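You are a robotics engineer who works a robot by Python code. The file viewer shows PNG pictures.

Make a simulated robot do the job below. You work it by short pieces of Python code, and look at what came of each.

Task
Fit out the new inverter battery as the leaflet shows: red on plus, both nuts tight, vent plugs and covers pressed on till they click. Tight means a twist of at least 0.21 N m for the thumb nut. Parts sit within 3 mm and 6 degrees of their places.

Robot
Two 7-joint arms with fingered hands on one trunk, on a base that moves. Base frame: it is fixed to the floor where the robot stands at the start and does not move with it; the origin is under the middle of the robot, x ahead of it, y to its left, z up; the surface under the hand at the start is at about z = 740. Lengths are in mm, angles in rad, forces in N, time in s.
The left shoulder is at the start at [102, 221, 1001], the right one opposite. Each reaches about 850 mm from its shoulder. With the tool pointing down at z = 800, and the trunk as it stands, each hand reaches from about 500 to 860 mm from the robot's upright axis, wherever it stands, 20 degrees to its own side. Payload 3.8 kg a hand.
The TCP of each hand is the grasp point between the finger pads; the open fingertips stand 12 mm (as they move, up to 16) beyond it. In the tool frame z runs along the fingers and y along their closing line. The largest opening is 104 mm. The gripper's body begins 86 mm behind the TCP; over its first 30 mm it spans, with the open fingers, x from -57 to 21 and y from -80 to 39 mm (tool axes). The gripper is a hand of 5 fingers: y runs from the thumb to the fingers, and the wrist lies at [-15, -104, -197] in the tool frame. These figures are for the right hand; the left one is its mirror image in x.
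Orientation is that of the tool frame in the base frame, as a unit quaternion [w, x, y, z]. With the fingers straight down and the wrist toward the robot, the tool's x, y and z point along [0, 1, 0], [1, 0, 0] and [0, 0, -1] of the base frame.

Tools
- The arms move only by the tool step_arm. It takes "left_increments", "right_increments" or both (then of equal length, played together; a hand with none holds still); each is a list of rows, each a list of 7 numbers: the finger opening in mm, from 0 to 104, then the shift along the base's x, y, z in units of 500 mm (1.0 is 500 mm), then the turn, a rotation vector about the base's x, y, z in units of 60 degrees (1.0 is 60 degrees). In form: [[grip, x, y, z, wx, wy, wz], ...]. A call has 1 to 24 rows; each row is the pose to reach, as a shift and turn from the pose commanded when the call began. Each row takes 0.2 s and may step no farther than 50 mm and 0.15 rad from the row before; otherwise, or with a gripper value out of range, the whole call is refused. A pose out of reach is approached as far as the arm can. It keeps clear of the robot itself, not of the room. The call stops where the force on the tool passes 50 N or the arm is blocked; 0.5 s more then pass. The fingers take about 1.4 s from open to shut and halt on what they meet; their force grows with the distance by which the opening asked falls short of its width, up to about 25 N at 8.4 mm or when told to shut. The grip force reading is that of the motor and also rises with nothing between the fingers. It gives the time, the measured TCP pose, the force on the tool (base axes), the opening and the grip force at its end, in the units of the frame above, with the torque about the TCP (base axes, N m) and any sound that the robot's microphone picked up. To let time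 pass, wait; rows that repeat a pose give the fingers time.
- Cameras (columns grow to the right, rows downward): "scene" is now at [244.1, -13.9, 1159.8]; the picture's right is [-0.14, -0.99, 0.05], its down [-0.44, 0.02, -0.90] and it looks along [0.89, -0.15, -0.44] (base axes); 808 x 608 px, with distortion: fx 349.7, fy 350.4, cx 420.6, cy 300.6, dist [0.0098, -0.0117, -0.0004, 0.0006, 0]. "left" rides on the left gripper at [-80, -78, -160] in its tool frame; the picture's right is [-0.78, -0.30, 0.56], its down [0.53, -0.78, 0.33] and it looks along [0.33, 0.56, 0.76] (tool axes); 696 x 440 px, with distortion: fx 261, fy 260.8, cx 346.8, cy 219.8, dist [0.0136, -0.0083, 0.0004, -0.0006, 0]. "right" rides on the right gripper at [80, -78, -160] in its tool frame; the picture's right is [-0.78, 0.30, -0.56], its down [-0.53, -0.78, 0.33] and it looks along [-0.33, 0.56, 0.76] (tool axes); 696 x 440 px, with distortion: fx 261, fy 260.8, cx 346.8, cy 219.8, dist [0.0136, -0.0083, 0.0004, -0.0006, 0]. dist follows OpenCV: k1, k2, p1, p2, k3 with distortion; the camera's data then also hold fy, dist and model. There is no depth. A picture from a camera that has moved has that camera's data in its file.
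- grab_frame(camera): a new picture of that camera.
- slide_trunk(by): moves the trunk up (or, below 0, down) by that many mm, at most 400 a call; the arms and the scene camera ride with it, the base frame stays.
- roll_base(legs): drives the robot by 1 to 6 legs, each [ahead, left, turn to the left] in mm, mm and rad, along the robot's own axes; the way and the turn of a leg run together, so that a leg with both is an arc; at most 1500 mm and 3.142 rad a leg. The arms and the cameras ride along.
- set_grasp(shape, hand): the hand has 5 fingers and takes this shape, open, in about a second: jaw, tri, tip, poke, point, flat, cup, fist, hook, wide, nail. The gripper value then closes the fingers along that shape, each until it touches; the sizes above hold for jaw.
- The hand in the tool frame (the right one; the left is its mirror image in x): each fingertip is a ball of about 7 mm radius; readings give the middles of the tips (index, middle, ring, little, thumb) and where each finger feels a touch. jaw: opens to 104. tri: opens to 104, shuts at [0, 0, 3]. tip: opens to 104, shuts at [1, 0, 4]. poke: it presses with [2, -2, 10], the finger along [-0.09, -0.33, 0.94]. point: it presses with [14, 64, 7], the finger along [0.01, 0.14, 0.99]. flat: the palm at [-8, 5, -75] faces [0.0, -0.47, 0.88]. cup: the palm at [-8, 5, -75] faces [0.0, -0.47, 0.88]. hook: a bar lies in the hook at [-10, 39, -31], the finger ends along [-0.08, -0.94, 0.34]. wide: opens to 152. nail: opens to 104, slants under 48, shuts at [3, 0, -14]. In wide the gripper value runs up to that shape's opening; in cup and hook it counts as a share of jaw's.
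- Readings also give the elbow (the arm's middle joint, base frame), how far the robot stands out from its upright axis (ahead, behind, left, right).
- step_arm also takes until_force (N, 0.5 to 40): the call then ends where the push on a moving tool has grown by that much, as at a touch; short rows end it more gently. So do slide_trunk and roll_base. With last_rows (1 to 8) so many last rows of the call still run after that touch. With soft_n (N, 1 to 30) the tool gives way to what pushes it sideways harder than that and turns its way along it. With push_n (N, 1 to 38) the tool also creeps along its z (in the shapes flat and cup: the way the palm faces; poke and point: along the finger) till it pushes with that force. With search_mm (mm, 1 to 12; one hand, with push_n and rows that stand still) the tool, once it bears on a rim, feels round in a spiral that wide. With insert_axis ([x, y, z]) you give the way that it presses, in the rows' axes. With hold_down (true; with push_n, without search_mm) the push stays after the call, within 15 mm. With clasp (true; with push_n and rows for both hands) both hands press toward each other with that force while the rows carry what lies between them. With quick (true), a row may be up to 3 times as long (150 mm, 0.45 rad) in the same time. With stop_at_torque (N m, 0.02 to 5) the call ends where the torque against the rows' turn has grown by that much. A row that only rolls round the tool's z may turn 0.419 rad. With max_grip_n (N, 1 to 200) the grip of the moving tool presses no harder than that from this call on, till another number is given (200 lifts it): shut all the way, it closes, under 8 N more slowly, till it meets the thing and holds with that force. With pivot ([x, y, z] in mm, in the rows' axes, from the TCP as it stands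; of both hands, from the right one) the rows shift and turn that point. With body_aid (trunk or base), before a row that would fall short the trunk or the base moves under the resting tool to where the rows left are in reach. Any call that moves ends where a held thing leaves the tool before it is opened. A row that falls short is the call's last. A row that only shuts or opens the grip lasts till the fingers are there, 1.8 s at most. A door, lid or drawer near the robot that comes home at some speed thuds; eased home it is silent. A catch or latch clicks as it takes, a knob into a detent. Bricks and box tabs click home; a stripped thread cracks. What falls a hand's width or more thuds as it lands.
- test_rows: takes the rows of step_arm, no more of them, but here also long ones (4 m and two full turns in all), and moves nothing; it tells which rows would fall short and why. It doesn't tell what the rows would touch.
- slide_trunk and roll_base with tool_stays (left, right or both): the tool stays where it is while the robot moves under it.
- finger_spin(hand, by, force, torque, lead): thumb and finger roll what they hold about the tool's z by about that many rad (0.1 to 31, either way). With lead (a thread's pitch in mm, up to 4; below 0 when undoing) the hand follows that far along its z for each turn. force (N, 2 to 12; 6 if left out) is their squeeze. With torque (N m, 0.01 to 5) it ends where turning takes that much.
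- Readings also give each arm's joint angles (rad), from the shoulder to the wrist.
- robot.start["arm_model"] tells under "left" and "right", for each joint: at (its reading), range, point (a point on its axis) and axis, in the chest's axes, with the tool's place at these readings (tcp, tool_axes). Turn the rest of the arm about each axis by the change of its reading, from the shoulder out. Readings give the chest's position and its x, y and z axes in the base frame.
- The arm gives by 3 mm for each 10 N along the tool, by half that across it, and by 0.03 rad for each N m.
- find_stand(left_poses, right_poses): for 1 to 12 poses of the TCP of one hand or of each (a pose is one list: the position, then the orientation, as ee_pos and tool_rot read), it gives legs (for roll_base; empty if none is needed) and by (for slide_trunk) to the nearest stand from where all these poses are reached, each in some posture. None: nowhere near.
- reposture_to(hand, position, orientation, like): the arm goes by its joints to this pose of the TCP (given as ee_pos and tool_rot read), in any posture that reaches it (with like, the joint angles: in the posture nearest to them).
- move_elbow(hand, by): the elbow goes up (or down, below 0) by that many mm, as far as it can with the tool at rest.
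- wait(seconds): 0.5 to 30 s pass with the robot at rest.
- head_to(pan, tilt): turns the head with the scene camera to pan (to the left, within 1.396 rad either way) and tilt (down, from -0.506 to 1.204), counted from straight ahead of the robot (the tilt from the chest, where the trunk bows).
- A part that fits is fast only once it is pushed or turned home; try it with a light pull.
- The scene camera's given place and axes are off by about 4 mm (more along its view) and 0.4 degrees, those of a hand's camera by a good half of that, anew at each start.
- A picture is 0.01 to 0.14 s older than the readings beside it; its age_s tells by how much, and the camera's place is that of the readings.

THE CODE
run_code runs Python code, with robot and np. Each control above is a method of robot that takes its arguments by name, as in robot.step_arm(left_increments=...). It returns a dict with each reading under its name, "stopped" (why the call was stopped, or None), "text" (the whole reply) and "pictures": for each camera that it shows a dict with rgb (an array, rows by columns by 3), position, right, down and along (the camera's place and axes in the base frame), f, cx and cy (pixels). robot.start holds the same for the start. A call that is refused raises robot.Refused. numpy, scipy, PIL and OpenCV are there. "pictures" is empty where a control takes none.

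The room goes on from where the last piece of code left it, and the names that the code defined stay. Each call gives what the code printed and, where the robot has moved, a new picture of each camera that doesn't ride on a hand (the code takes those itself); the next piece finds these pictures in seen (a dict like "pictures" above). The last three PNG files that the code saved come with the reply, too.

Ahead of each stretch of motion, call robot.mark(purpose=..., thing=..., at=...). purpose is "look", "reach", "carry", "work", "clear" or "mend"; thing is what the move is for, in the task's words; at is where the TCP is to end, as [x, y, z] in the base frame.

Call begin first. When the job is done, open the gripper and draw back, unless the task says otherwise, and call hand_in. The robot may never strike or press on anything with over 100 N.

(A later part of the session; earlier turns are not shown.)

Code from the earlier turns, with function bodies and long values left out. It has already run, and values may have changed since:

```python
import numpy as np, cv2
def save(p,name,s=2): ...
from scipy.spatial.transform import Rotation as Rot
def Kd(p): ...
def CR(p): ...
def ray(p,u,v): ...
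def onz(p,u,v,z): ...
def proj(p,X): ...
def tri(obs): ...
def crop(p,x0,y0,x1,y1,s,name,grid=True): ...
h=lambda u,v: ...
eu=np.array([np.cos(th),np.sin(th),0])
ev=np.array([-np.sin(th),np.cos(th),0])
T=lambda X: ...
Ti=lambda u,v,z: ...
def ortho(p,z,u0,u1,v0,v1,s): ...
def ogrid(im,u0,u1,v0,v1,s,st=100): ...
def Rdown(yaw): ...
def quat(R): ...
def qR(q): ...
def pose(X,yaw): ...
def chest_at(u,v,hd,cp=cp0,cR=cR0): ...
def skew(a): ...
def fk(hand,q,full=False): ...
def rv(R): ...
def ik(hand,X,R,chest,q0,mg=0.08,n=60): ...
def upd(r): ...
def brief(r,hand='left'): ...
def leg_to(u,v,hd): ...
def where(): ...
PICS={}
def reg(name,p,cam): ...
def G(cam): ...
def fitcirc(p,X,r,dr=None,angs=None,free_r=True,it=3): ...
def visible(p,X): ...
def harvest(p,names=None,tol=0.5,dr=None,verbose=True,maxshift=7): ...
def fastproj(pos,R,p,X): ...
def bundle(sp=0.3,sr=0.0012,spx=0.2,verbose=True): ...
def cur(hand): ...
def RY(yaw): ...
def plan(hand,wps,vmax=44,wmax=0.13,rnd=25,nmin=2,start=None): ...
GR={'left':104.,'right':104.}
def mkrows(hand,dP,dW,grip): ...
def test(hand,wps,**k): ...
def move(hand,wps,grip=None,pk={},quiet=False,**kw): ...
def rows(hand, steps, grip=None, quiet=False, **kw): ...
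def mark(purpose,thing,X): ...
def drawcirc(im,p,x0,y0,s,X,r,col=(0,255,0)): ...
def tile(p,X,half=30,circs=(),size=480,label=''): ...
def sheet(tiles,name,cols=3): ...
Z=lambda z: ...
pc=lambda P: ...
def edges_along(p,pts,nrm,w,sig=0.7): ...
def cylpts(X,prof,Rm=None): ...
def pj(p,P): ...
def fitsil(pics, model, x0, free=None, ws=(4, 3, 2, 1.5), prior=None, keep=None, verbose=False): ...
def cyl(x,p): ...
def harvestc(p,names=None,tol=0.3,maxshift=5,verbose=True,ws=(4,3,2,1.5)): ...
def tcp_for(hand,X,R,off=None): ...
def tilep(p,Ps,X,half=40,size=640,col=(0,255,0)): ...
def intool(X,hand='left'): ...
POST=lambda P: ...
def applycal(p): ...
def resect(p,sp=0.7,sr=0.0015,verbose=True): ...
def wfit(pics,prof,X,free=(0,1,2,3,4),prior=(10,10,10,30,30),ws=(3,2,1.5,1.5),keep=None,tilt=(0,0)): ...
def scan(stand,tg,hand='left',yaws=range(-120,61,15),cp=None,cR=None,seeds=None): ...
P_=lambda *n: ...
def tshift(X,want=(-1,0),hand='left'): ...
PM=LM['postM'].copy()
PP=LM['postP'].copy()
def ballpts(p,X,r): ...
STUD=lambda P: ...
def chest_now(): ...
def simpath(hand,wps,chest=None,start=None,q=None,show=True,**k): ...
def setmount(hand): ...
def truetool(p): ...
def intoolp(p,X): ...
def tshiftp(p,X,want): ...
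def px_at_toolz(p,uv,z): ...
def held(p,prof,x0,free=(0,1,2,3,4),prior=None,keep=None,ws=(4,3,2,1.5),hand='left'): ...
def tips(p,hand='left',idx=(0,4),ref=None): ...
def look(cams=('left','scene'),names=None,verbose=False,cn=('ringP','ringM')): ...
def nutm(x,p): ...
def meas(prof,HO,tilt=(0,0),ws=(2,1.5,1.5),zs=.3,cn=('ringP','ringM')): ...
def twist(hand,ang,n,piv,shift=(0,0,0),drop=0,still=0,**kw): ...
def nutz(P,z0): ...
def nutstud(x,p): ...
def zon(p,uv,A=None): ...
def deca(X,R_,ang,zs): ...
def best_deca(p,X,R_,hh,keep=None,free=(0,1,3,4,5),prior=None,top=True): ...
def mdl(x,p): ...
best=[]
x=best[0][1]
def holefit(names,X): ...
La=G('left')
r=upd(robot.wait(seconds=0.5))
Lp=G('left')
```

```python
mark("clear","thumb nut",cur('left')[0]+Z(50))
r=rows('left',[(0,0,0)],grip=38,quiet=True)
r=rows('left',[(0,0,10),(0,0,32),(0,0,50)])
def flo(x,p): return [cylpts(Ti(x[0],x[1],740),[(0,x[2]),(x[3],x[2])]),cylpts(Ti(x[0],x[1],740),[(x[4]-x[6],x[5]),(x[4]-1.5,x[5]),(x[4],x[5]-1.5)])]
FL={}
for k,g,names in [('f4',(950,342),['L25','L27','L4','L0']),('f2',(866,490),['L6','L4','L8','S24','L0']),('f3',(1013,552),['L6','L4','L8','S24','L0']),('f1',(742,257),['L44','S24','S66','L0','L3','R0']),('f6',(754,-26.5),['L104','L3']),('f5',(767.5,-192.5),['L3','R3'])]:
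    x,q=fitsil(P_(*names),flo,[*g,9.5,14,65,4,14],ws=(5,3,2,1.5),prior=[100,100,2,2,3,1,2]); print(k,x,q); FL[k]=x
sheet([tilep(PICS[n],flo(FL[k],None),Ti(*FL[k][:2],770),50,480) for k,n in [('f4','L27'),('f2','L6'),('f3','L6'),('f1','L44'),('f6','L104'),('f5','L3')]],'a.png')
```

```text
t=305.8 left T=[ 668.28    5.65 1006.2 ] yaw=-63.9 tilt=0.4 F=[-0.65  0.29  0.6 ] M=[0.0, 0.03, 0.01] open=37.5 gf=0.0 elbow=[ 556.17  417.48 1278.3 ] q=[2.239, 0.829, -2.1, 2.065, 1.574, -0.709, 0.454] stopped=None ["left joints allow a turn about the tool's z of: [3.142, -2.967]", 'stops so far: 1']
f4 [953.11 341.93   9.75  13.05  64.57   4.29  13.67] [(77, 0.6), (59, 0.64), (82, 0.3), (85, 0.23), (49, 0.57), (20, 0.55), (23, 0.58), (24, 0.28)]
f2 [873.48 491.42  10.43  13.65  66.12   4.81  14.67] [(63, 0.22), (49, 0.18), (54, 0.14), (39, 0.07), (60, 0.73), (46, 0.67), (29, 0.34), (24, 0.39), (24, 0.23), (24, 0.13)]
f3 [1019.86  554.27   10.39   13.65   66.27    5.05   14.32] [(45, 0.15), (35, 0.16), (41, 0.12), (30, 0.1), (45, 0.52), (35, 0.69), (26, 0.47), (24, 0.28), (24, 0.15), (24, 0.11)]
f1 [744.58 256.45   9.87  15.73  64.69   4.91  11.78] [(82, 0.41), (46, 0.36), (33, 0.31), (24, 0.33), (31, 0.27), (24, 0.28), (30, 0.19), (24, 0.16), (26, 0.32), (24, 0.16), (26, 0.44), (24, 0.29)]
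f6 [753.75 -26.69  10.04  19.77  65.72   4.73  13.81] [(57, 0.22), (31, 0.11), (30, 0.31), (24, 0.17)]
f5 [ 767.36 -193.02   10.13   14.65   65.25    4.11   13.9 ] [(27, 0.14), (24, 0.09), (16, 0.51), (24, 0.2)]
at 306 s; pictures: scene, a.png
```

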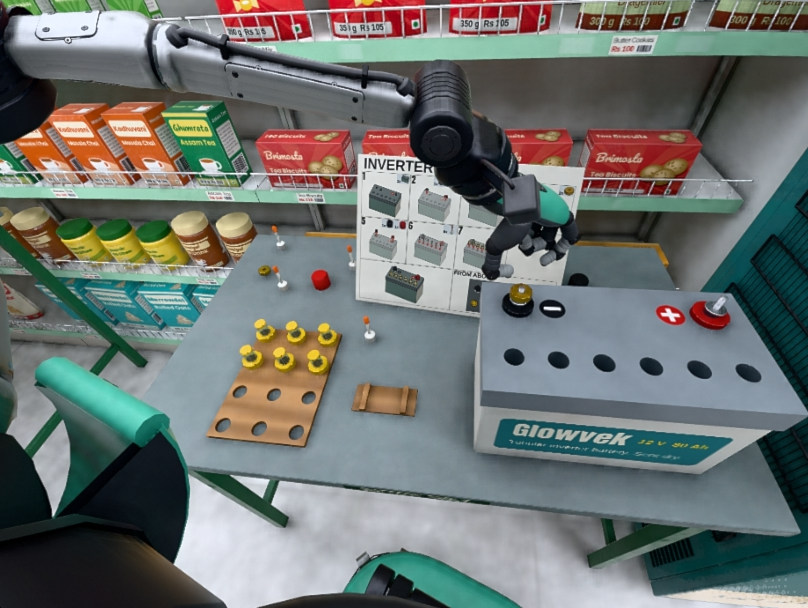

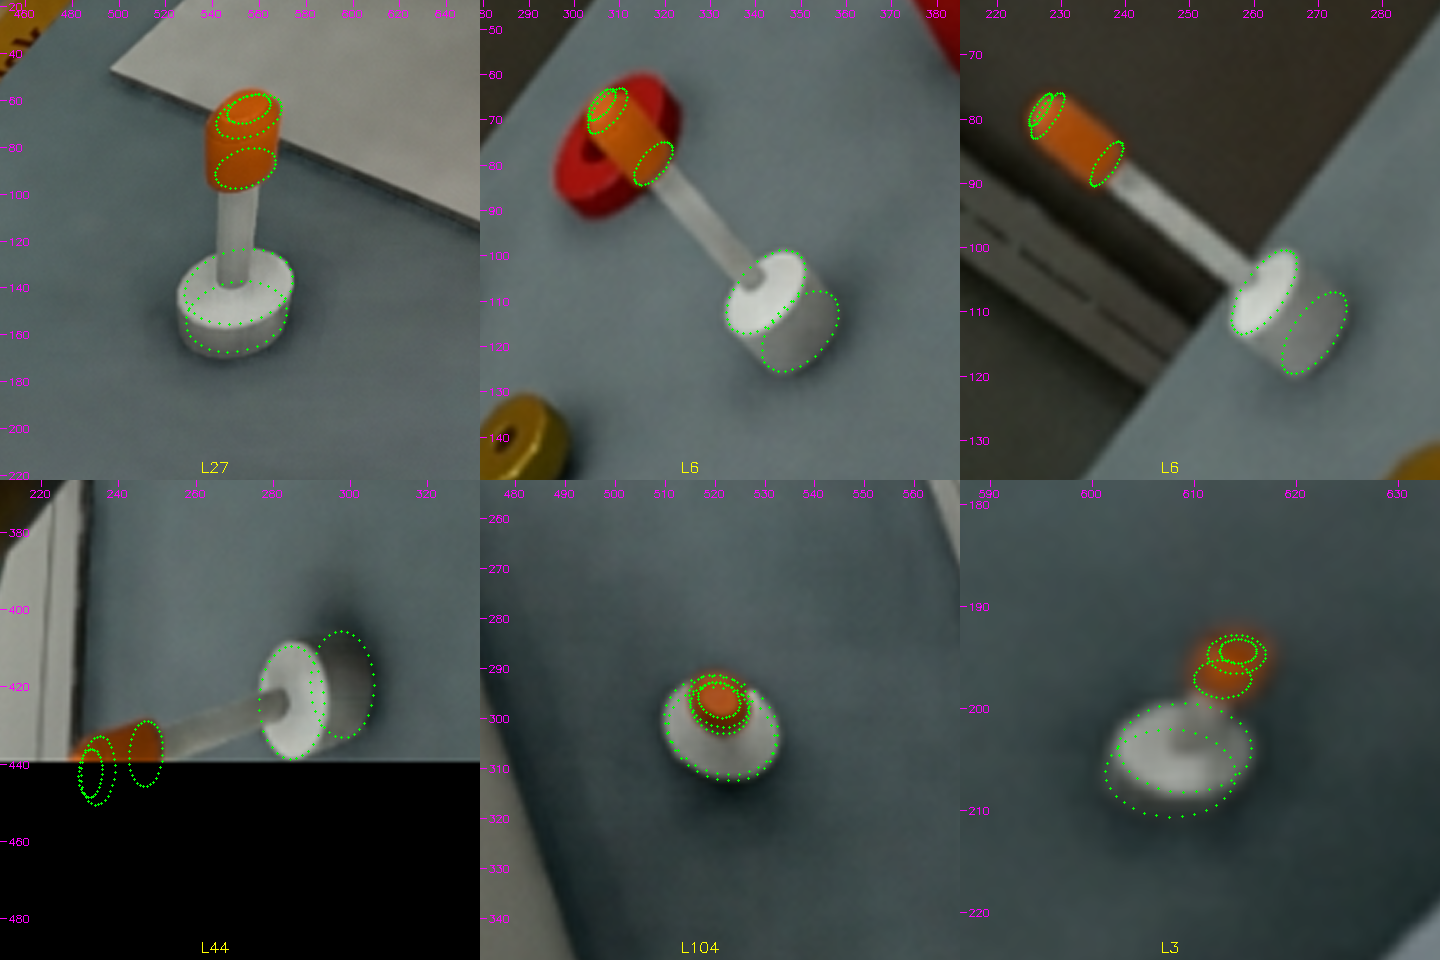

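```python
N2=Ti(921.3,557.8,740)
NUT=[[(-4.6,14.0),(4.6,14.0)],[(4.6,3.9)]]   # head only; its middle is 7.7 over the nut's foot
def nutm(x,p): return [cylpts(Ti(x[0],x[1],x[2]+7.7),pr) for pr in NUT]
R=RY(-5); X=N2+Z(18)-R@np.array([-2.4,-0.5,0])
mark("reach","second thumb nut",X-Z(25))
r=upd(robot.roll_base(legs=[leg_to(252,116,-20.5)])); brief(r); where()
wp=[(Ti(750,260,1000),RY(-40)),(Ti(860,520,910),RY(-12)),(X+Z(75),R),(X,R)]
t=test('left',wp+[(X-Z(25),R)],rnd=25)
if 'every row' in t['text']:
    r=move('left',wp,pk=dict(rnd=25)); print(r['left_fingertips'])
    Lp=G('left'); Sp=G('scene')
    x,q=fitsil([Lp],nutm,T(N2),free=[0,1],ws=(5,3,2,1.5)); print(x,q,intoolp(Lp,Ti(*x[:3])))
    sheet([tilep(p,nutm(x,Lp),Ti(*x[:3]),40,640) for p in (Lp,Sp)],'a.png')
```

```text
t=307.4 left T=[ 707.32    8.99 1006.5 ] yaw=-66.7 tilt=0.2 F=[-0.2   0.78 -0.5 ] M=[-0.01, -0.03, -0.02] open=37.5 gf=0.1 elbow=[ 614.81  427.78 1278.1 ] q=[2.239, 0.829, -2.1, 2.063, 1.576, -0.71, 0.452] stopped=None ['stops so far: 1']
base [249.15 114.23   0.  ] -20.79780638308934 chest [276.2, 17.3, 1180.0] [551.0, 364.0, 492.0, 483.0]
test 19 every row is in reach
left fingertips at the last pose, as now bent (base frame): [[1086.0, 176.0, 747.0], [1063.0, 199.0, 780.0], [1068.0, 214.0, 789.0], [1072.0, 225.0, 795.0], [1038.0, 199.0, 748.0]]
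t=312.2 left T=[922.21 559.99 758.6 ] yaw=-4.9 tilt=0.2 F=[ 0.25 -0.65  0.9 ] M=[0.01, 0.01, 0.02] open=37.5 gf=0.0 elbow=[ 552.46  534.88 1138.6 ] q=[1.475, 1.323, -2.103, 1.0, 2.311, -0.316, -0.449] stopped=None ["left joints allow a turn about the tool's z of: [0.0, 0.0]", 'stops so far: 1']
[[-0.3, 26.3, -14.6], [9.2, -3.8, -46.6], [25.0, -7.1, -55.8], [35.7, -8.0, -62.1], [-1.3, -27.0, -15.7]]
[921.95 558.75 740.  ] [(99, 0.17), (22, 0.33)] [-2.13 -0.29 17.88]
at 312 s; pictures: scene, a.png
```

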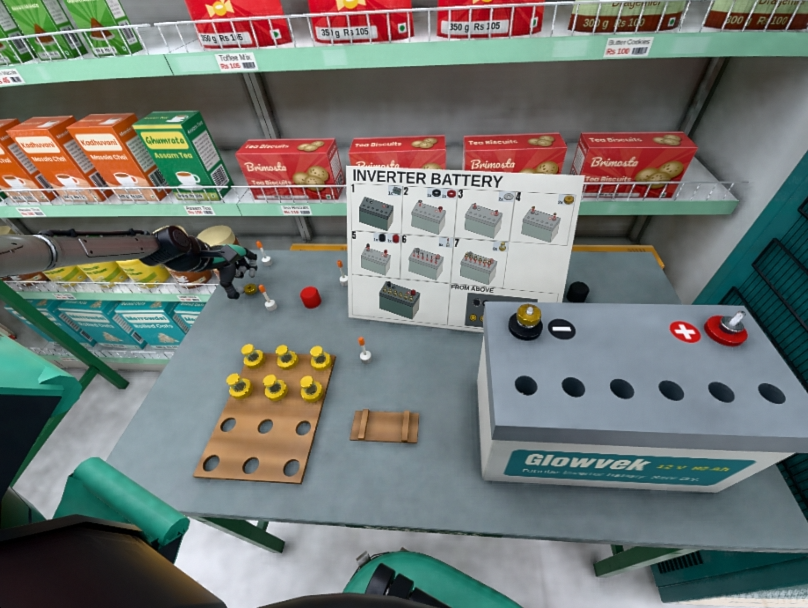

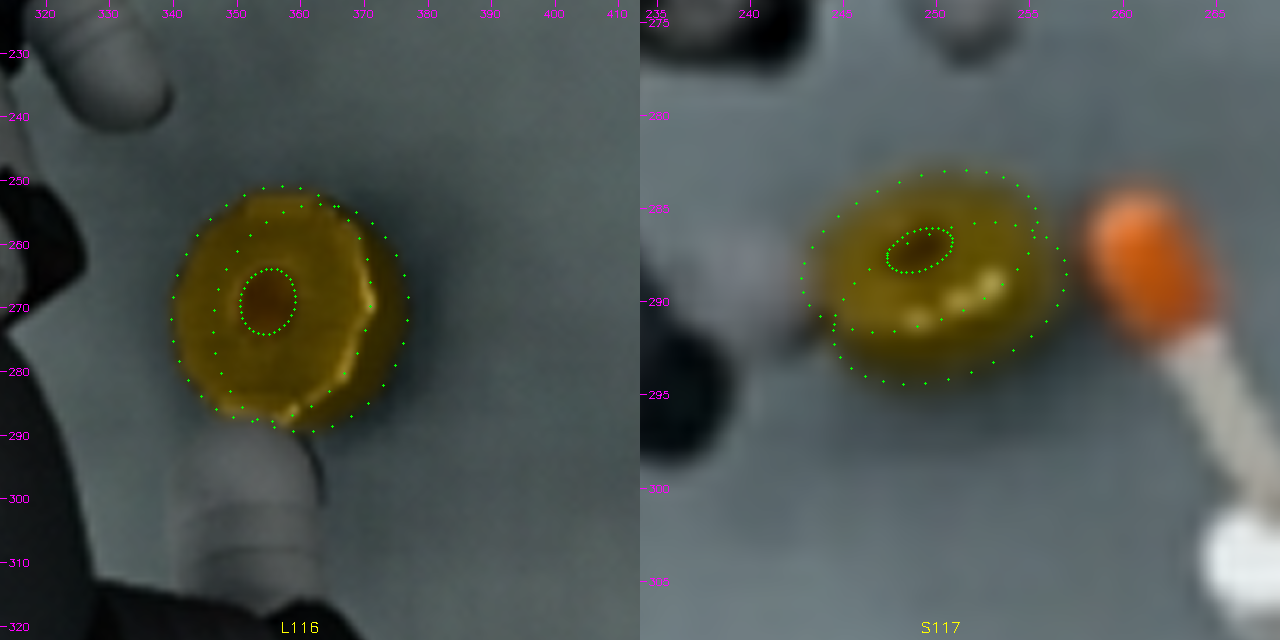

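```python
e=tshiftp(Lp,Ti(*x[:3]),(-2.7,-0.5))
r=rows('left',[(e[0],e[1],-7),(e[0],e[1],-15),(e[0],e[1],-19)],quiet=True)
Lp=G('left'); x,q=fitsil([Lp],nutm,x[:3],free=[0,1]); print(x,q,intoolp(Lp,Ti(*x[:3])))
e=tshiftp(Lp,Ti(*x[:3]),(-2.7,-0.5))
if np.linalg.norm(e)<4:
    r=rows('left',[(e[0],e[1],-2.5)]+[(e[0],e[1],-4)]*4,push_n=3)
    Lp=G('left'); x,q=fitsil([Lp],nutm,x[:3],free=[0,1]); t=intoolp(Lp,Ti(*x[:3])); print(x,q,t)
    if abs(t[0]+2.7)<1.3 and t[2]<-5:
        r=rows('left',[(0,0,0)]*3,grip=0,push_n=3,max_grip_n=6)
        mark("carry","second thumb nut",PP+Z(17))
        if 18<r['left_opening']<31: r=rows('left',[(0,0,7),(0,0,15),(0,0,23)])
        Lp=G('left'); x,q,Ps=held(Lp,NUT,[-2.7,-0.3,-14.6,0,0],prior=[10,10,.3,30,30],ws=(3,2,1.5,1.5)); print(x,q)
sheet([tilep(Lp,Ps,truetool(Lp)[0]+Z(8),30,640)],'a.png')
```

```text
[919.27 558.27 740.  ] [(100, 0.33), (26, 0.3)] [-2.52 -2.58 -1.17]
t=314.6 left T=[922.27 561.2  732.7 ] yaw=-4.8 tilt=0.3 F=[-0.62 -0.35  2.9 ] M=[-0.02, -0.05, 0.01] open=37.5 gf=0.1 elbow=[ 558.61  528.15 1119.2 ] q=[1.312, 1.269, -1.988, 0.915, 2.461, -0.297, -0.592] stopped=None ["left joints allow a turn about the tool's z of: [0.349, 0.0]", 'stops so far: 1']
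    left_touch [[-5.4, 21.7, -7.6], None, None, None, None]
[920.84 558.13 740.  ] [(94, 0.24), (26, 0.43)] [-2.6   0.34 -6.78]
t=315.7 left T=[920.46 561.46 732.3 ] yaw=-4.8 tilt=0.2 F=[0.5  0.09 1.7 ] M=[-0.01, -0.01, 0.0] open=26.1 gf=5.8 elbow=[ 558.61  528.15 1119.2 ] q=[1.312, 1.269, -1.988, 0.913, 2.461, -0.298, -0.592] stopped=None ["left joints allow a turn about the tool's z of: [0.349, 0.0]", 'stops so far: 1']
    left_touch [[-4.2, 13.9, -11.0], None, None, None, [-1.0, -15.4, -15.0]]
t=316.8 left T=[920.8  560.84 754.7 ] yaw=-4.8 tilt=0.2 F=[ 0.04 -0.09 -0.4 ] M=[0.0, -0.01, 0.02] open=23.0 gf=5.7 elbow=[ 550.69  535.59 1136.6 ] q=[1.438, 1.323, -2.066, 0.997, 2.307, -0.312, -0.452] stopped=None ["left joints allow a turn about the tool's z of: [0.0, 0.0]", 'stops so far: 1']
    left_touch [[-3.7, 14.6, -14.0], None, None, None, [-1.2, -13.8, -13.7]]
[ -0.77   2.94 -10.16  -2.19   3.9 ] [(100, 0.18), (25, 0.28)]
at 317 s; pictures: scene, a.png
```

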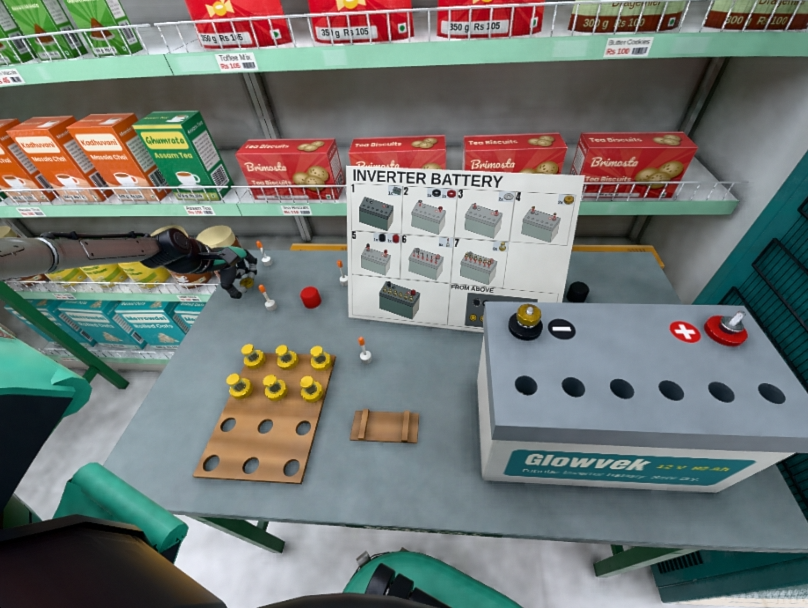

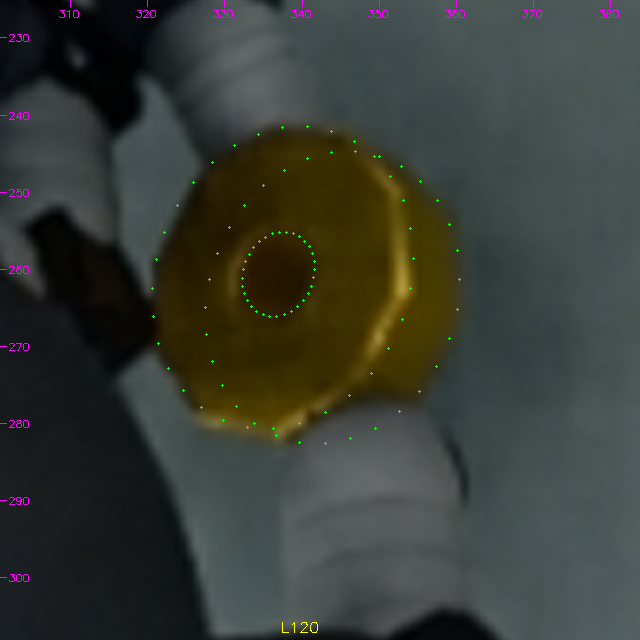

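```python
def meas(prof,HO,tilt=(0,0),ws=(2,1.5,1.5),cn=('ringP','ringM')):
    Lp,Sp=look(('left','scene'),cn=cn); Xt,Rt=truetool(Lp)
    x,q,Ps=held(Lp,prof,np.r_[HO,tilt],free=(0,1,3,4),prior=[10,10,1,8,8],ws=ws); a=Xt+Rt@x[:3]; print('hand',x,q,T(a))
    xw,q,Ps=wfit([Lp,Sp],prof,a,prior=(10,10,2,20,20),ws=ws); print('both',xw,q,'tool',intoolp(Lp,Ti(*xw[:3])))
    return Lp,Sp,x,xw,Ps,T(a)
x,q,Ps=held(Lp,NUT,[-2.7,0.3,-14.6,0,0],free=(0,1,3,4),prior=[10,10,1,8,8],ws=(2,1.5,1.5)); print(x,q)
HO=x[:3].copy(); R=RY(-10); X=Ti(666.2,-236.6,982+7.7+4)-R@HO
X0,_=cur('left')
wp=[(X0+Z(85),None),(Ti(830,470,940),RY(-15)),(Ti(715,200,1025),RY(-25)),(Ti(680,0,1035),RY(-22)),(Ti(668,-215,1015),R),(X,R)]
t=test('left',wp+[(X-Z(25),R)],rnd=25)
if 'every row' in t['text']:
  r=move('left',wp,pk=dict(rnd=25,vmax=44))
  if not r['stopped']:
    Lp,Sp,x,xw,Ps,a=meas(NUT,HO)
    sheet([tilep(p,Ps+STUD(PP),PP+Z(35),30,640) for p in (Lp,Sp)],'a.png')
```

```text
[ -3.11   0.38 -14.6    0.45  -1.04] [(99, 0.24), (25, 0.54)]
test 26 every row is in reach
left fingertips at the last pose, as now bent (base frame): [[551.0, -471.0, 968.0], [539.0, -451.0, 1012.0], [545.0, -435.0, 1019.0], [551.0, -424.0, 1024.0], [518.0, -451.0, 969.0]]
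t=322.9 left T=[ 664.71 -234.28  979.2 ] yaw=-10.2 tilt=0.2 F=[ 0.04 -0.09  0.2 ] M=[-0.03, -0.02, -0.01] open=23.1 gf=5.6 elbow=[ 598.02  126.52 1189.7 ] q=[1.749, -0.206, -1.628, 1.199, 1.007, -1.546, 1.606] stopped=None ["left joints allow a turn about the tool's z of: [2.269, -0.349]", 'stops so far: 1']
    left_touch [[-3.5, 13.8, -13.8], None, None, None, [-0.7, -13.3, -14.2]]
hand [ -3.55   0.78 -14.6    0.94  -0.37] [(100, 0.32), (26, 0.35)] [ 663.45 -237.18  994.76]
both [ 663.5  -237.12  994.62    1.02    1.1 ] [(100, 0.31), (26, 0.28), (69, 0.36), (24, 0.19)] tool [ -3.47   0.82 -14.46]
at 323 s; pictures: scene, a.png
```

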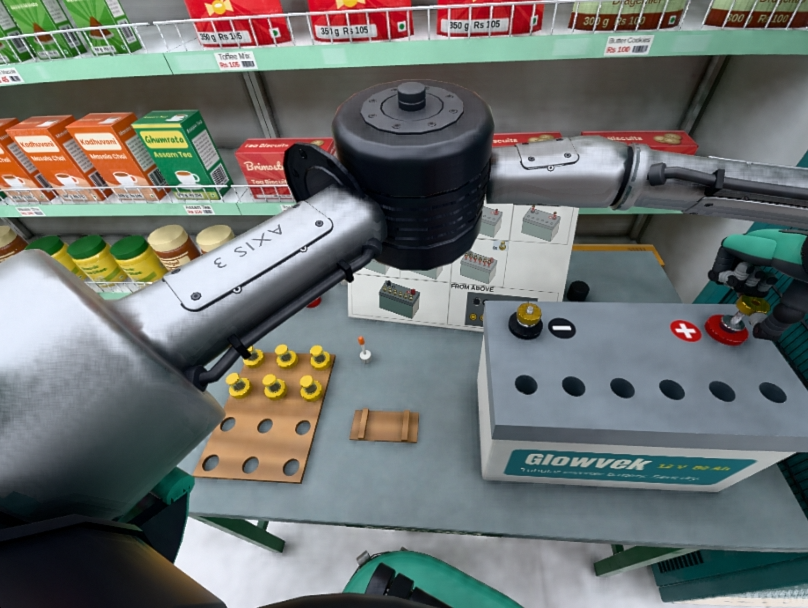

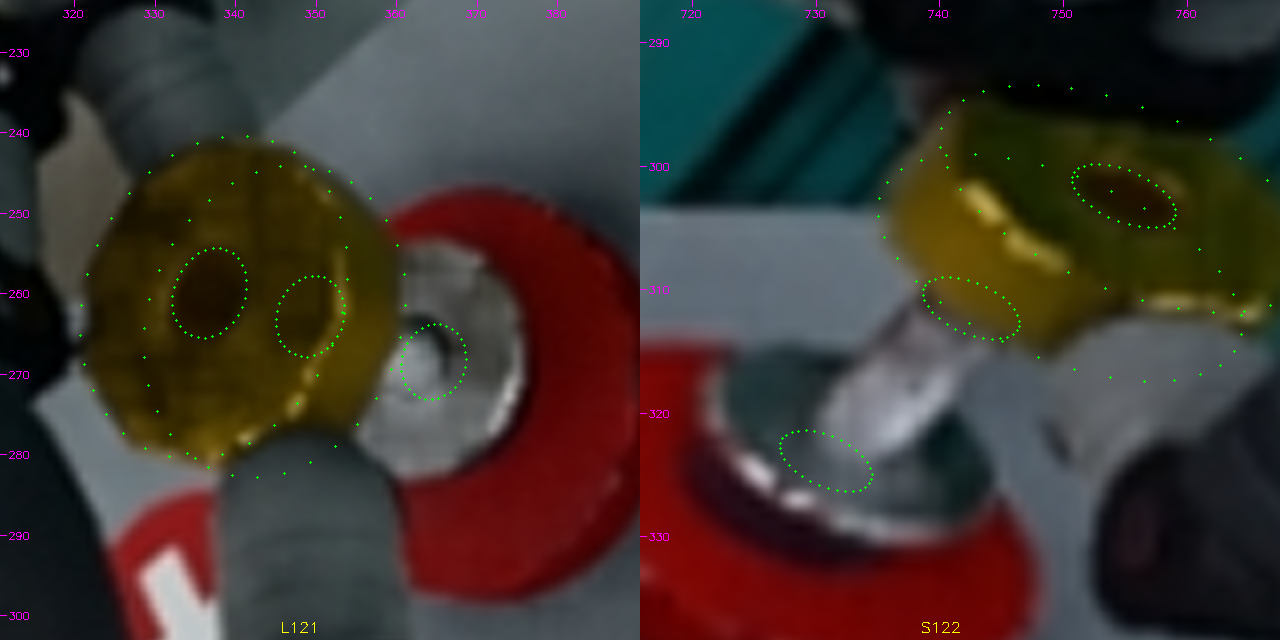

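```python
NP=Ti(666.2,-236.7,0); e=T(NP)-xw[:3]
r=rows('left',[(e[0],e[1],-1.5),(e[0],e[1],-3)])
Lp,Sp,x,xw,Ps,a=meas(NUT,x[:3])
sheet([tilep(p,Ps+STUD(PP),PP+Z(35),30,640) for p in (Lp,Sp)],'a.png')
```

```text
t=323.6 left T=[ 668.48 -232.39  975.9 ] yaw=-10.2 tilt=0.2 F=[ 0.68  1.01 -0.3 ] M=[0.05, 0.02, 0.0] open=23.1 gf=6.2 elbow=[ 598.35  128.15 1186.8 ] q=[1.742, -0.201, -1.632, 1.196, 1.002, -1.538, 1.6] stopped=None ["left joints allow a turn about the tool's z of: [2.094, -0.349]", 'stops so far: 1']
    left_touch [[-3.7, 14.2, -14.1], None, None, None, [-0.4, -13.8, -14.9]]
hand [ -3.48   0.76 -14.6    0.44  -2.45] [(99, 0.27), (26, 0.4)] [ 667.34 -236.25  991.34]
both [ 667.13 -236.39  991.62    1.07    1.5 ] [(99, 0.32), (26, 0.25), (64, 0.33), (24, 0.07)] tool [ -3.66   0.59 -14.88]
at 324 s; pictures: scene, a.png
```

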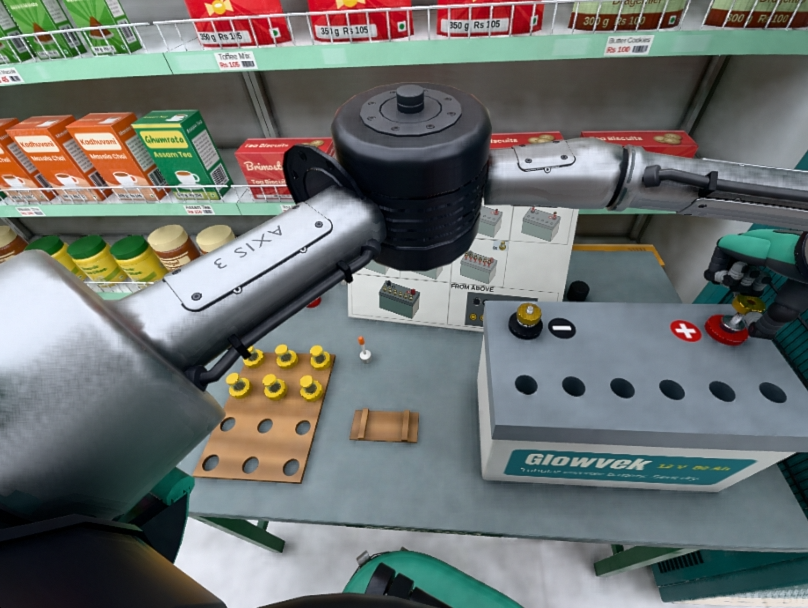

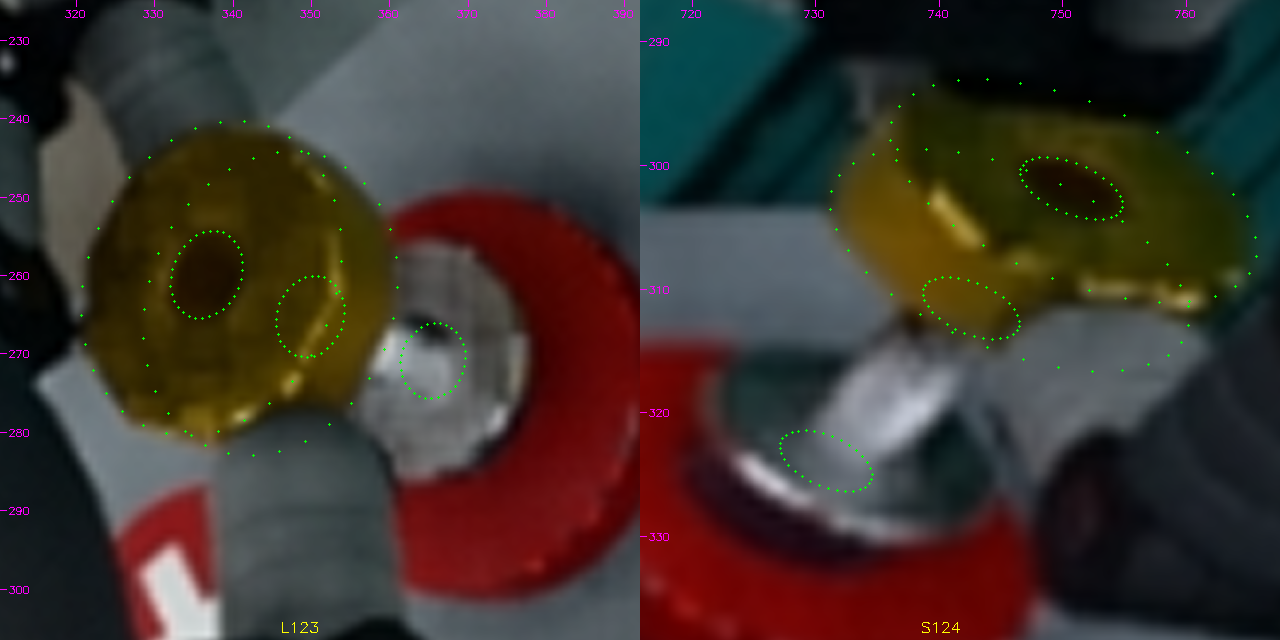

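```python
e=(T(NP)-(xw[:3]+a)/2)*0.8
r=rows('left',[(e[0],e[1],-1.0*i) for i in range(1,5)]+[(e[0],e[1],-4-1.5*i) for i in range(1,12)],until_force=3.5)
Lp,Sp,x,xw,Ps,a=meas(NUT,x[:3])
sheet([tilep(p,Ps+STUD(PP),PP+Z(35),30,640) for p in (Lp,Sp)],'a.png')
```

```text
t=326.8 left T=[ 667.4  -232.92  959.9 ] yaw=-10.4 tilt=0.3 F=[-1.94  0.86 -1.5 ] M=[-0.01, -0.05, -0.04] open=22.5 gf=6.0 elbow=[ 597.84  126.99 1170.3 ] q=[1.672, -0.202, -1.604, 1.19, 0.923, -1.548, 1.592] stopped=stopped in row 14 (left hand): the force on the tool changed by as much as was asked; the commanded pose now lies on the row's line, as far along as the tool got ["left joints allow a turn about the tool's z of: [2.094, -0.349]", 'stops so far: 1', "stopped in row 14 (left hand): the force on the tool changed by as much as was asked; the commanded pose now lies on the row's line, as far along as the tool got"]
    left_touch [[-3.4, 12.7, -14.8], None, None, None, [-0.9, -14.9, -14.7]]
hand [ -3.12  -0.1  -14.6    1.34  -0.31] [(98, 0.21), (26, 0.25)] [ 666.16 -236.22  975.81]
both [ 666.1  -236.2   975.82    0.01    1.13] [(99, 0.23), (26, 0.26), (66, 0.24), (20, 0.2)] tool [ -3.12  -0.17 -14.6 ]
at 327 s; pictures: scene, a.png
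```

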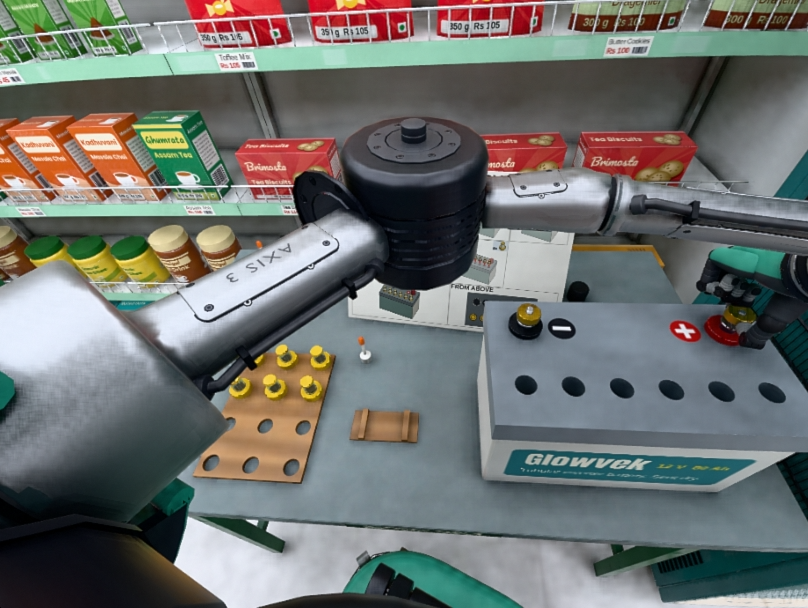

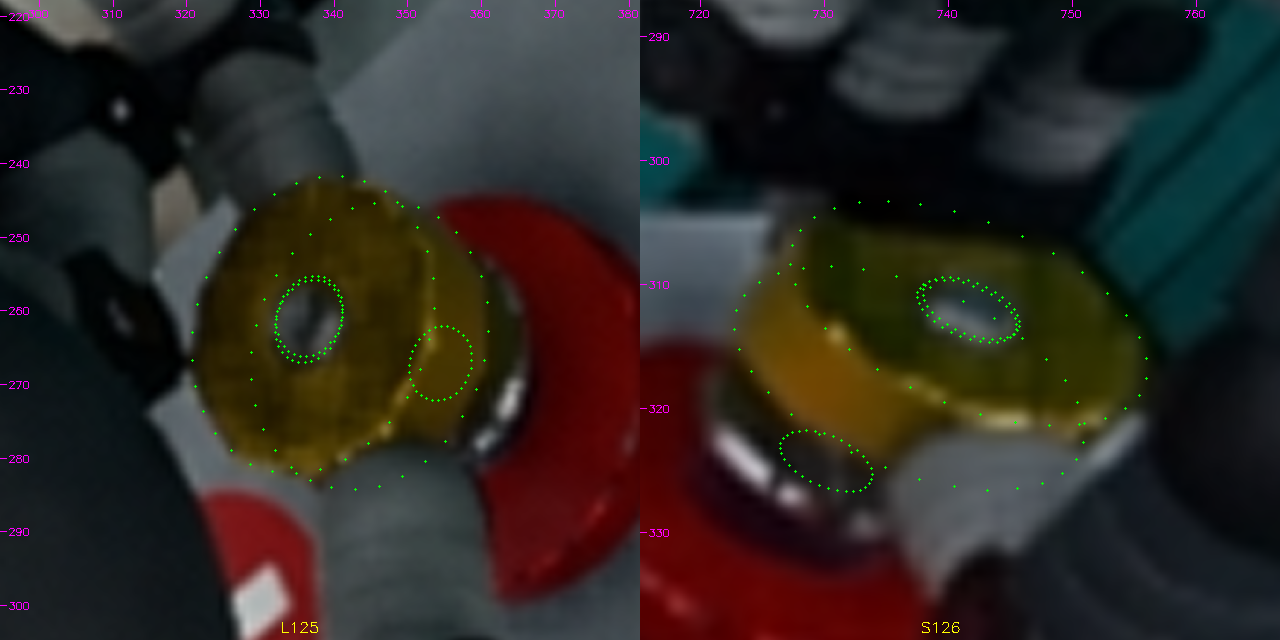

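```python
mark("work","second thumb nut",cur('left')[0]-Z(5))
r=rows('left',[(-0.4,0.2,-0.5)]*2,quiet=True)
r=upd(robot.finger_spin(hand='left',by=15.4,force=6,lead=1.75)); brief(r); print(r['left_fingertips']); GR['left']=r['left_opening']
def nutz(P,z0):
    Lp,Sp=look(('left','scene'))
    xw,q,Ps=wfit([Lp,Sp],[[(4.6,14.0)],[(4.6,3.9)]],Ti(*T(P)[:2],z0),free=(0,1,2),prior=(.3,.3,10,1,1),ws=(2,1.5,1.5)); print('nut',xw,q,'tool',intoolp(Lp,Ti(*xw[:3])))
    sheet([tilep(p,Ps,Ti(*T(P)[:2],970),30,640) for p in (Lp,Sp)],'a.png'); return xw,Lp
NP=Ti(666.1,-236.4,0)
xw,Lp=nutz(NP,971.5)
```

```text
t=386.7 left T=[ 667.27 -232.86  957.3 ] yaw=-10.1 tilt=0.2 F=[-0.94 -0.9  -0.7 ] M=[0.0, 0.03, 0.02] open=30.4 gf=0.1 elbow=[ 599.54  127.86 1166.8 ] q=[1.663, -0.201, -1.609, 1.19, 0.916, -1.543, 1.597] stopped=None ['stops so far: 1', 'fingers rolled: 15.341', 'strokes: 30']
[[-3.2, 21.9, -14.3], [9.2, -2.7, -51.1], [25.2, -5.6, -59.6], [36.5, -7.7, -65.2], [-3.3, -22.8, -14.7]]
nut [ 665.66 -236.68  972.18    0.      0.  ] [(96, 0.29), (21, 0.47), (56, 0.34), (24, 0.69)] tool [ -4.3   -1.27 -15.98]
at 387 s; pictures: scene, a.png
```

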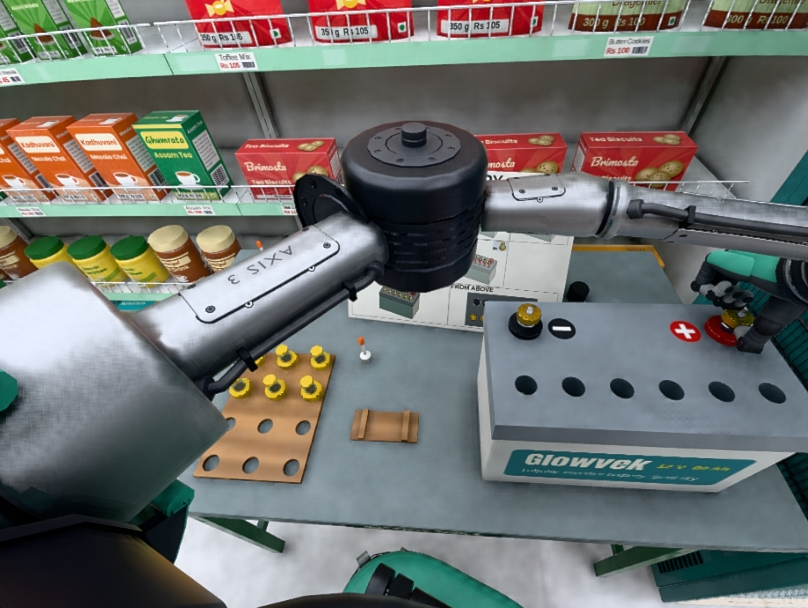

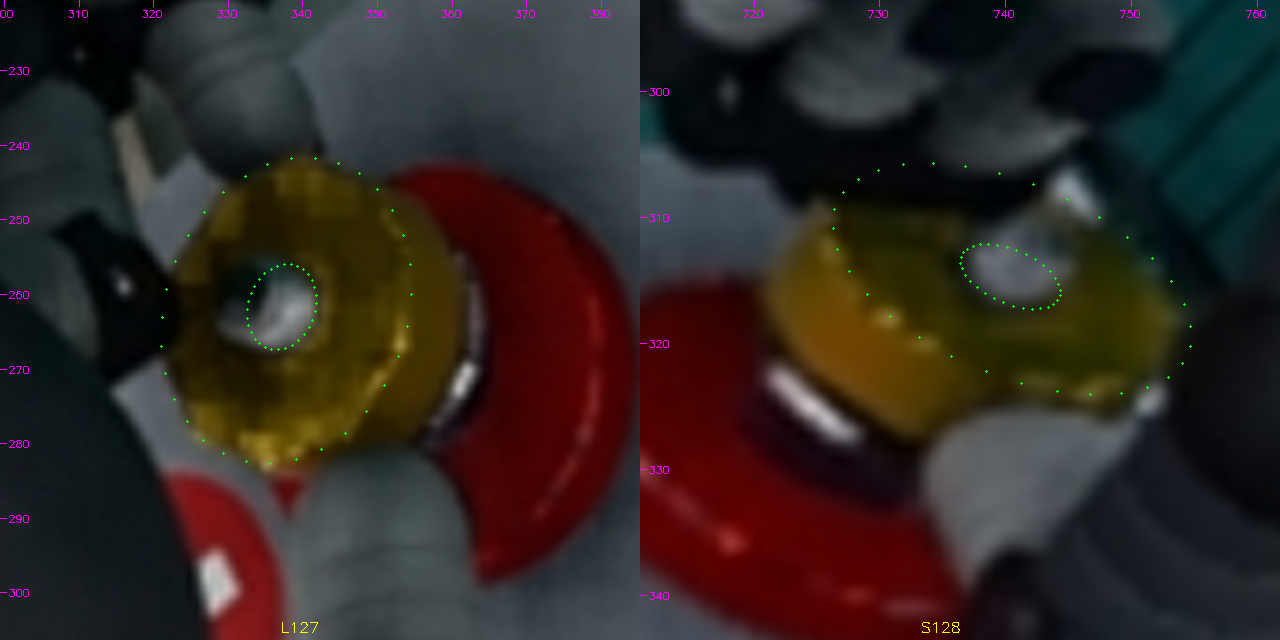

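```python
r=upd(robot.finger_spin(hand='left',by=3.6,force=6,lead=1.5)); brief(r); GR['left']=r['left_opening']
xw,Lp=nutz(NP,971)
```

```text
t=405.6 left T=[ 667.3  -232.95  957.1 ] yaw=-10.1 tilt=0.2 F=[-0.3  -0.33  0.9 ] M=[-0.01, -0.03, -0.03] open=31.0 gf=0.0 elbow=[ 593.36  126.64 1162.8 ] q=[1.663, -0.201, -1.609, 1.19, 0.916, -1.543, 1.595] stopped=None ['stops so far: 1', 'fingers rolled: 3.56', 'strokes: 8']
nut [ 665.8  -236.54  971.37    0.      0.  ] [(95, 0.36), (27, 0.64), (59, 0.51), (24, 0.64)] tool [ -4.16  -1.11 -15.18]
at 406 s; pictures: scene, a.png
```

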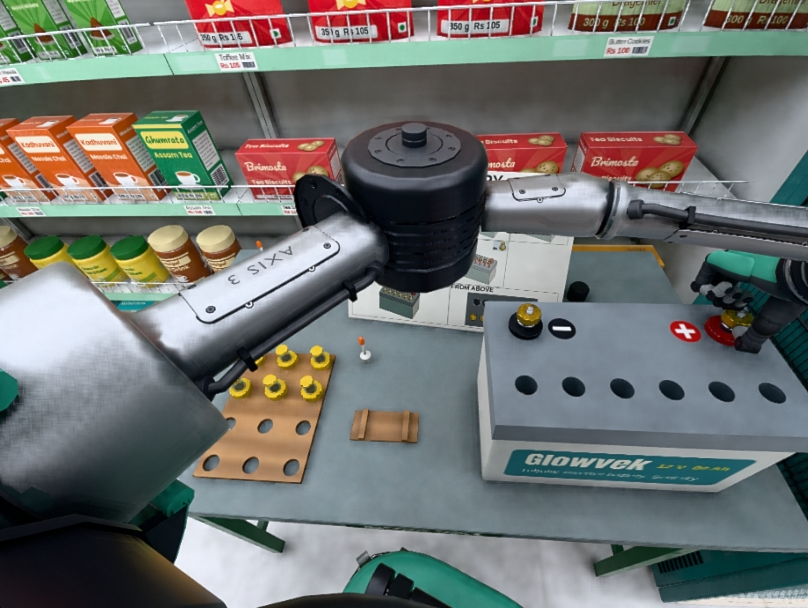

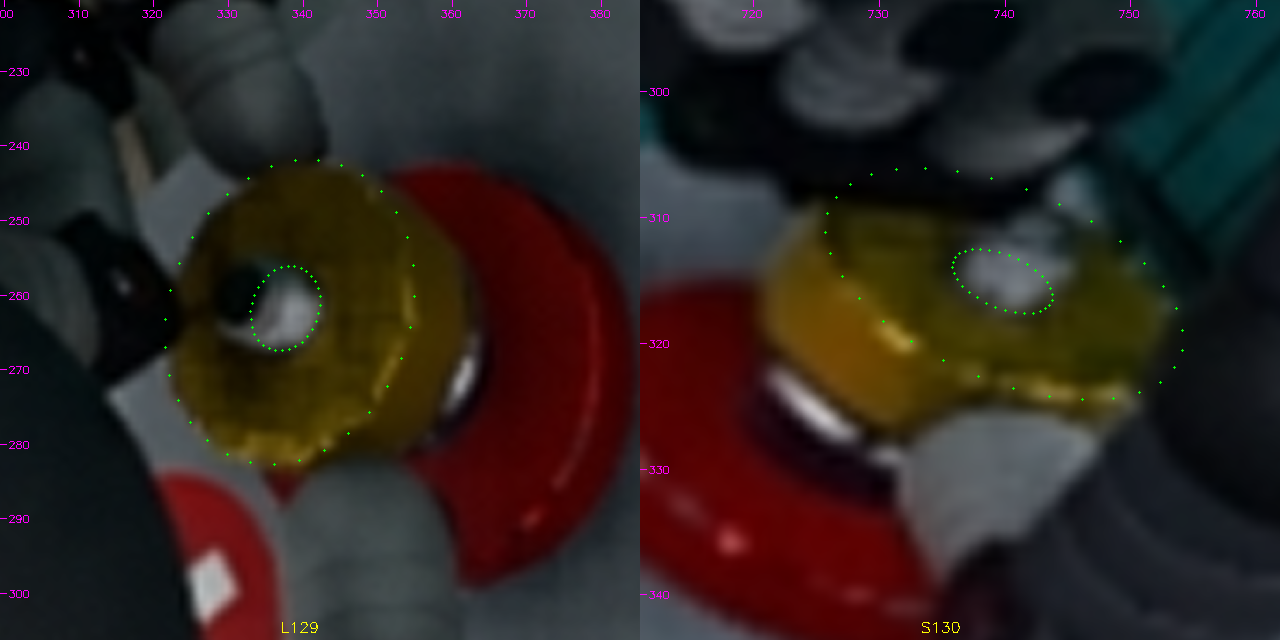

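```python
e=tshiftp(Lp,NP+Z(971),(-3.0,-0.3))
r=rows('left',[(e[0],e[1],0)]*6,grip=0,max_grip_n=25)
La=G('left')
r=twist('left',1.56,24,(-3.0,-0.3,0),stop_at_torque=0.29)
Lp=G('left')
sheet([tilep(p,[],PP+Z(25),30,640) for p in (La,Lp)],'a.png',2)
```

```text
t=407.4 left T=[ 667.92 -234.54  955.6 ] yaw=-10.5 tilt=0.2 F=[-1.88  1.52  0.  ] M=[-0.03, 0.02, -0.16] open=22.1 gf=25.0 elbow=[ 596.76  125.61 1167.  ] q=[1.662, -0.202, -1.609, 1.19, 0.916, -1.541, 1.593] stopped=None ["left joints allow a turn about the tool's z of: [2.094, -0.349]", 'stops so far: 1']
    left_touch [[-1.7, 14.0, -14.9], None, None, None, [-1.9, -15.4, -15.2]]
t=412.0 left T=[ 669.79 -235.21  955.4 ] yaw=-53.1 tilt=0.4 F=[-0.81  0.44  1.4 ] M=[-0.04, -0.04, 0.22] open=20.6 gf=25.2 elbow=[ 633.72  183.81 1158.4 ] q=[1.63, 0.035, -1.574, 1.382, 1.023, -1.117, 0.902] stopped=stopped in row 13 (left hand): the torque grew by the amount asked; the commanded pose is now the measured one ["left joints allow a turn about the tool's z of: [1.396, -1.047]", 'stops so far: 1', 'stopped in row 13 (left hand): the torque grew by the amount asked; the commanded pose is now the measured one']
    left_touch [[-3.0, 13.1, -14.5], None, None, None, [-3.8, -14.0, -15.0]]
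at 412 s; pictures: scene, a.png
```

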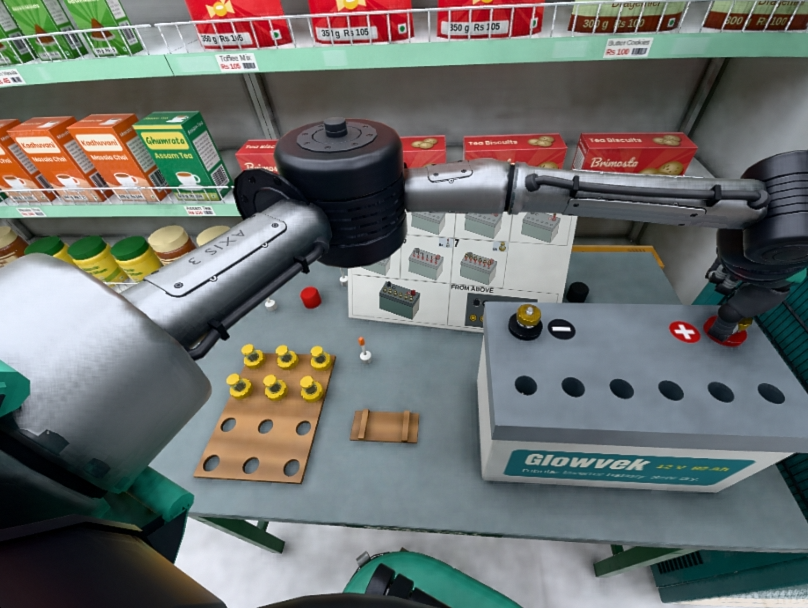

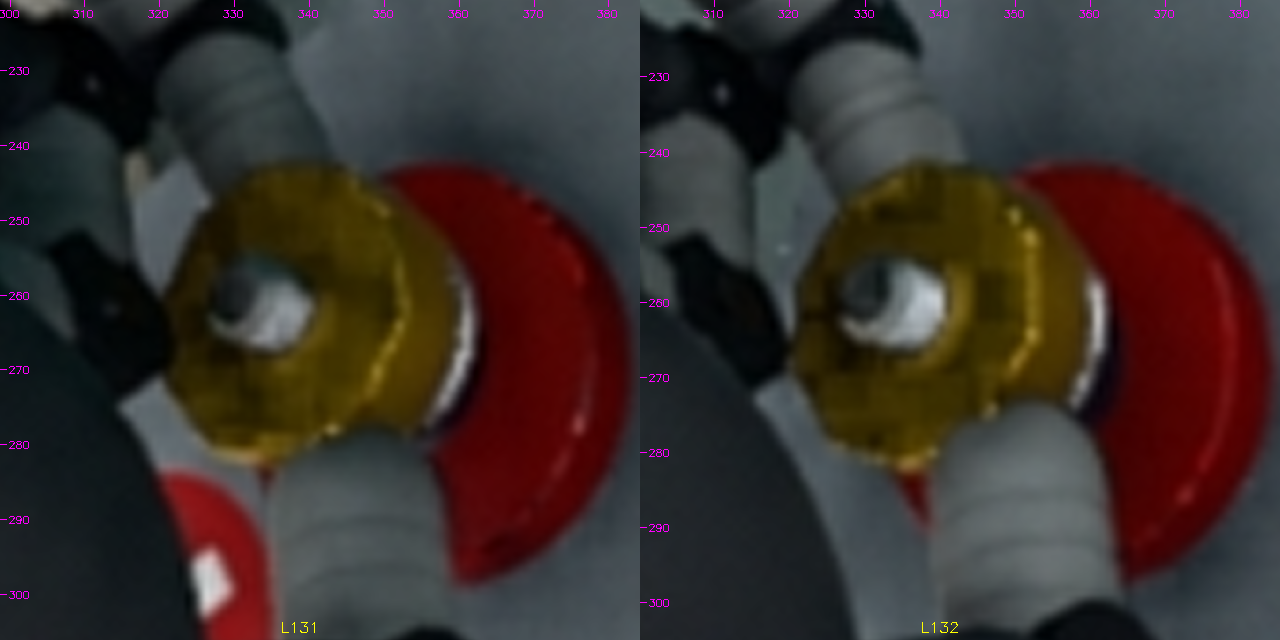

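```python
r=twist('left',0.4,10,(-3.0,-0.3,0),stop_at_torque=0.10)
r=upd(robot.wait(seconds=0.5)); brief(r)
```

```text
t=413.8 left T=[ 669.88 -235.17  955.4 ] yaw=-59.4 tilt=0.4 F=[-1.14  0.74 -0.2 ] M=[-0.05, -0.01, 0.34] open=21.1 gf=24.9 elbow=[ 637.17  192.33 1155.2 ] q=[1.618, 0.054, -1.559, 1.381, 1.068, -1.068, 0.766] stopped=stopped in row 4 (left hand): the torque grew by the amount asked; the commanded pose is now the measured one ["left joints allow a turn about the tool's z of: [1.222, -1.222]", 'stops so far: 1', 'stopped in row 4 (left hand): the torque grew by the amount asked; the commanded pose is now the measured one']
    left_touch [[-3.2, 13.5, -15.4], None, None, None, [-2.8, -14.5, -15.9]]
t=414.3 left T=[ 669.84 -235.08  955.4 ] yaw=-59.4 tilt=0.4 F=[-0.85  0.53 -0.6 ] M=[-0.05, -0.03, 0.34] open=21.1 gf=24.9 elbow=[ 637.17  192.33 1155.2 ] q=[1.618, 0.054, -1.559, 1.381, 1.068, -1.068, 0.766] stopped=None ['stops so far: 1']
    left_touch [[-2.5, 14.0, -15.2], None, None, None, [-3.3, -13.1, -16.4]]
at 414 s; pictures: scene
```

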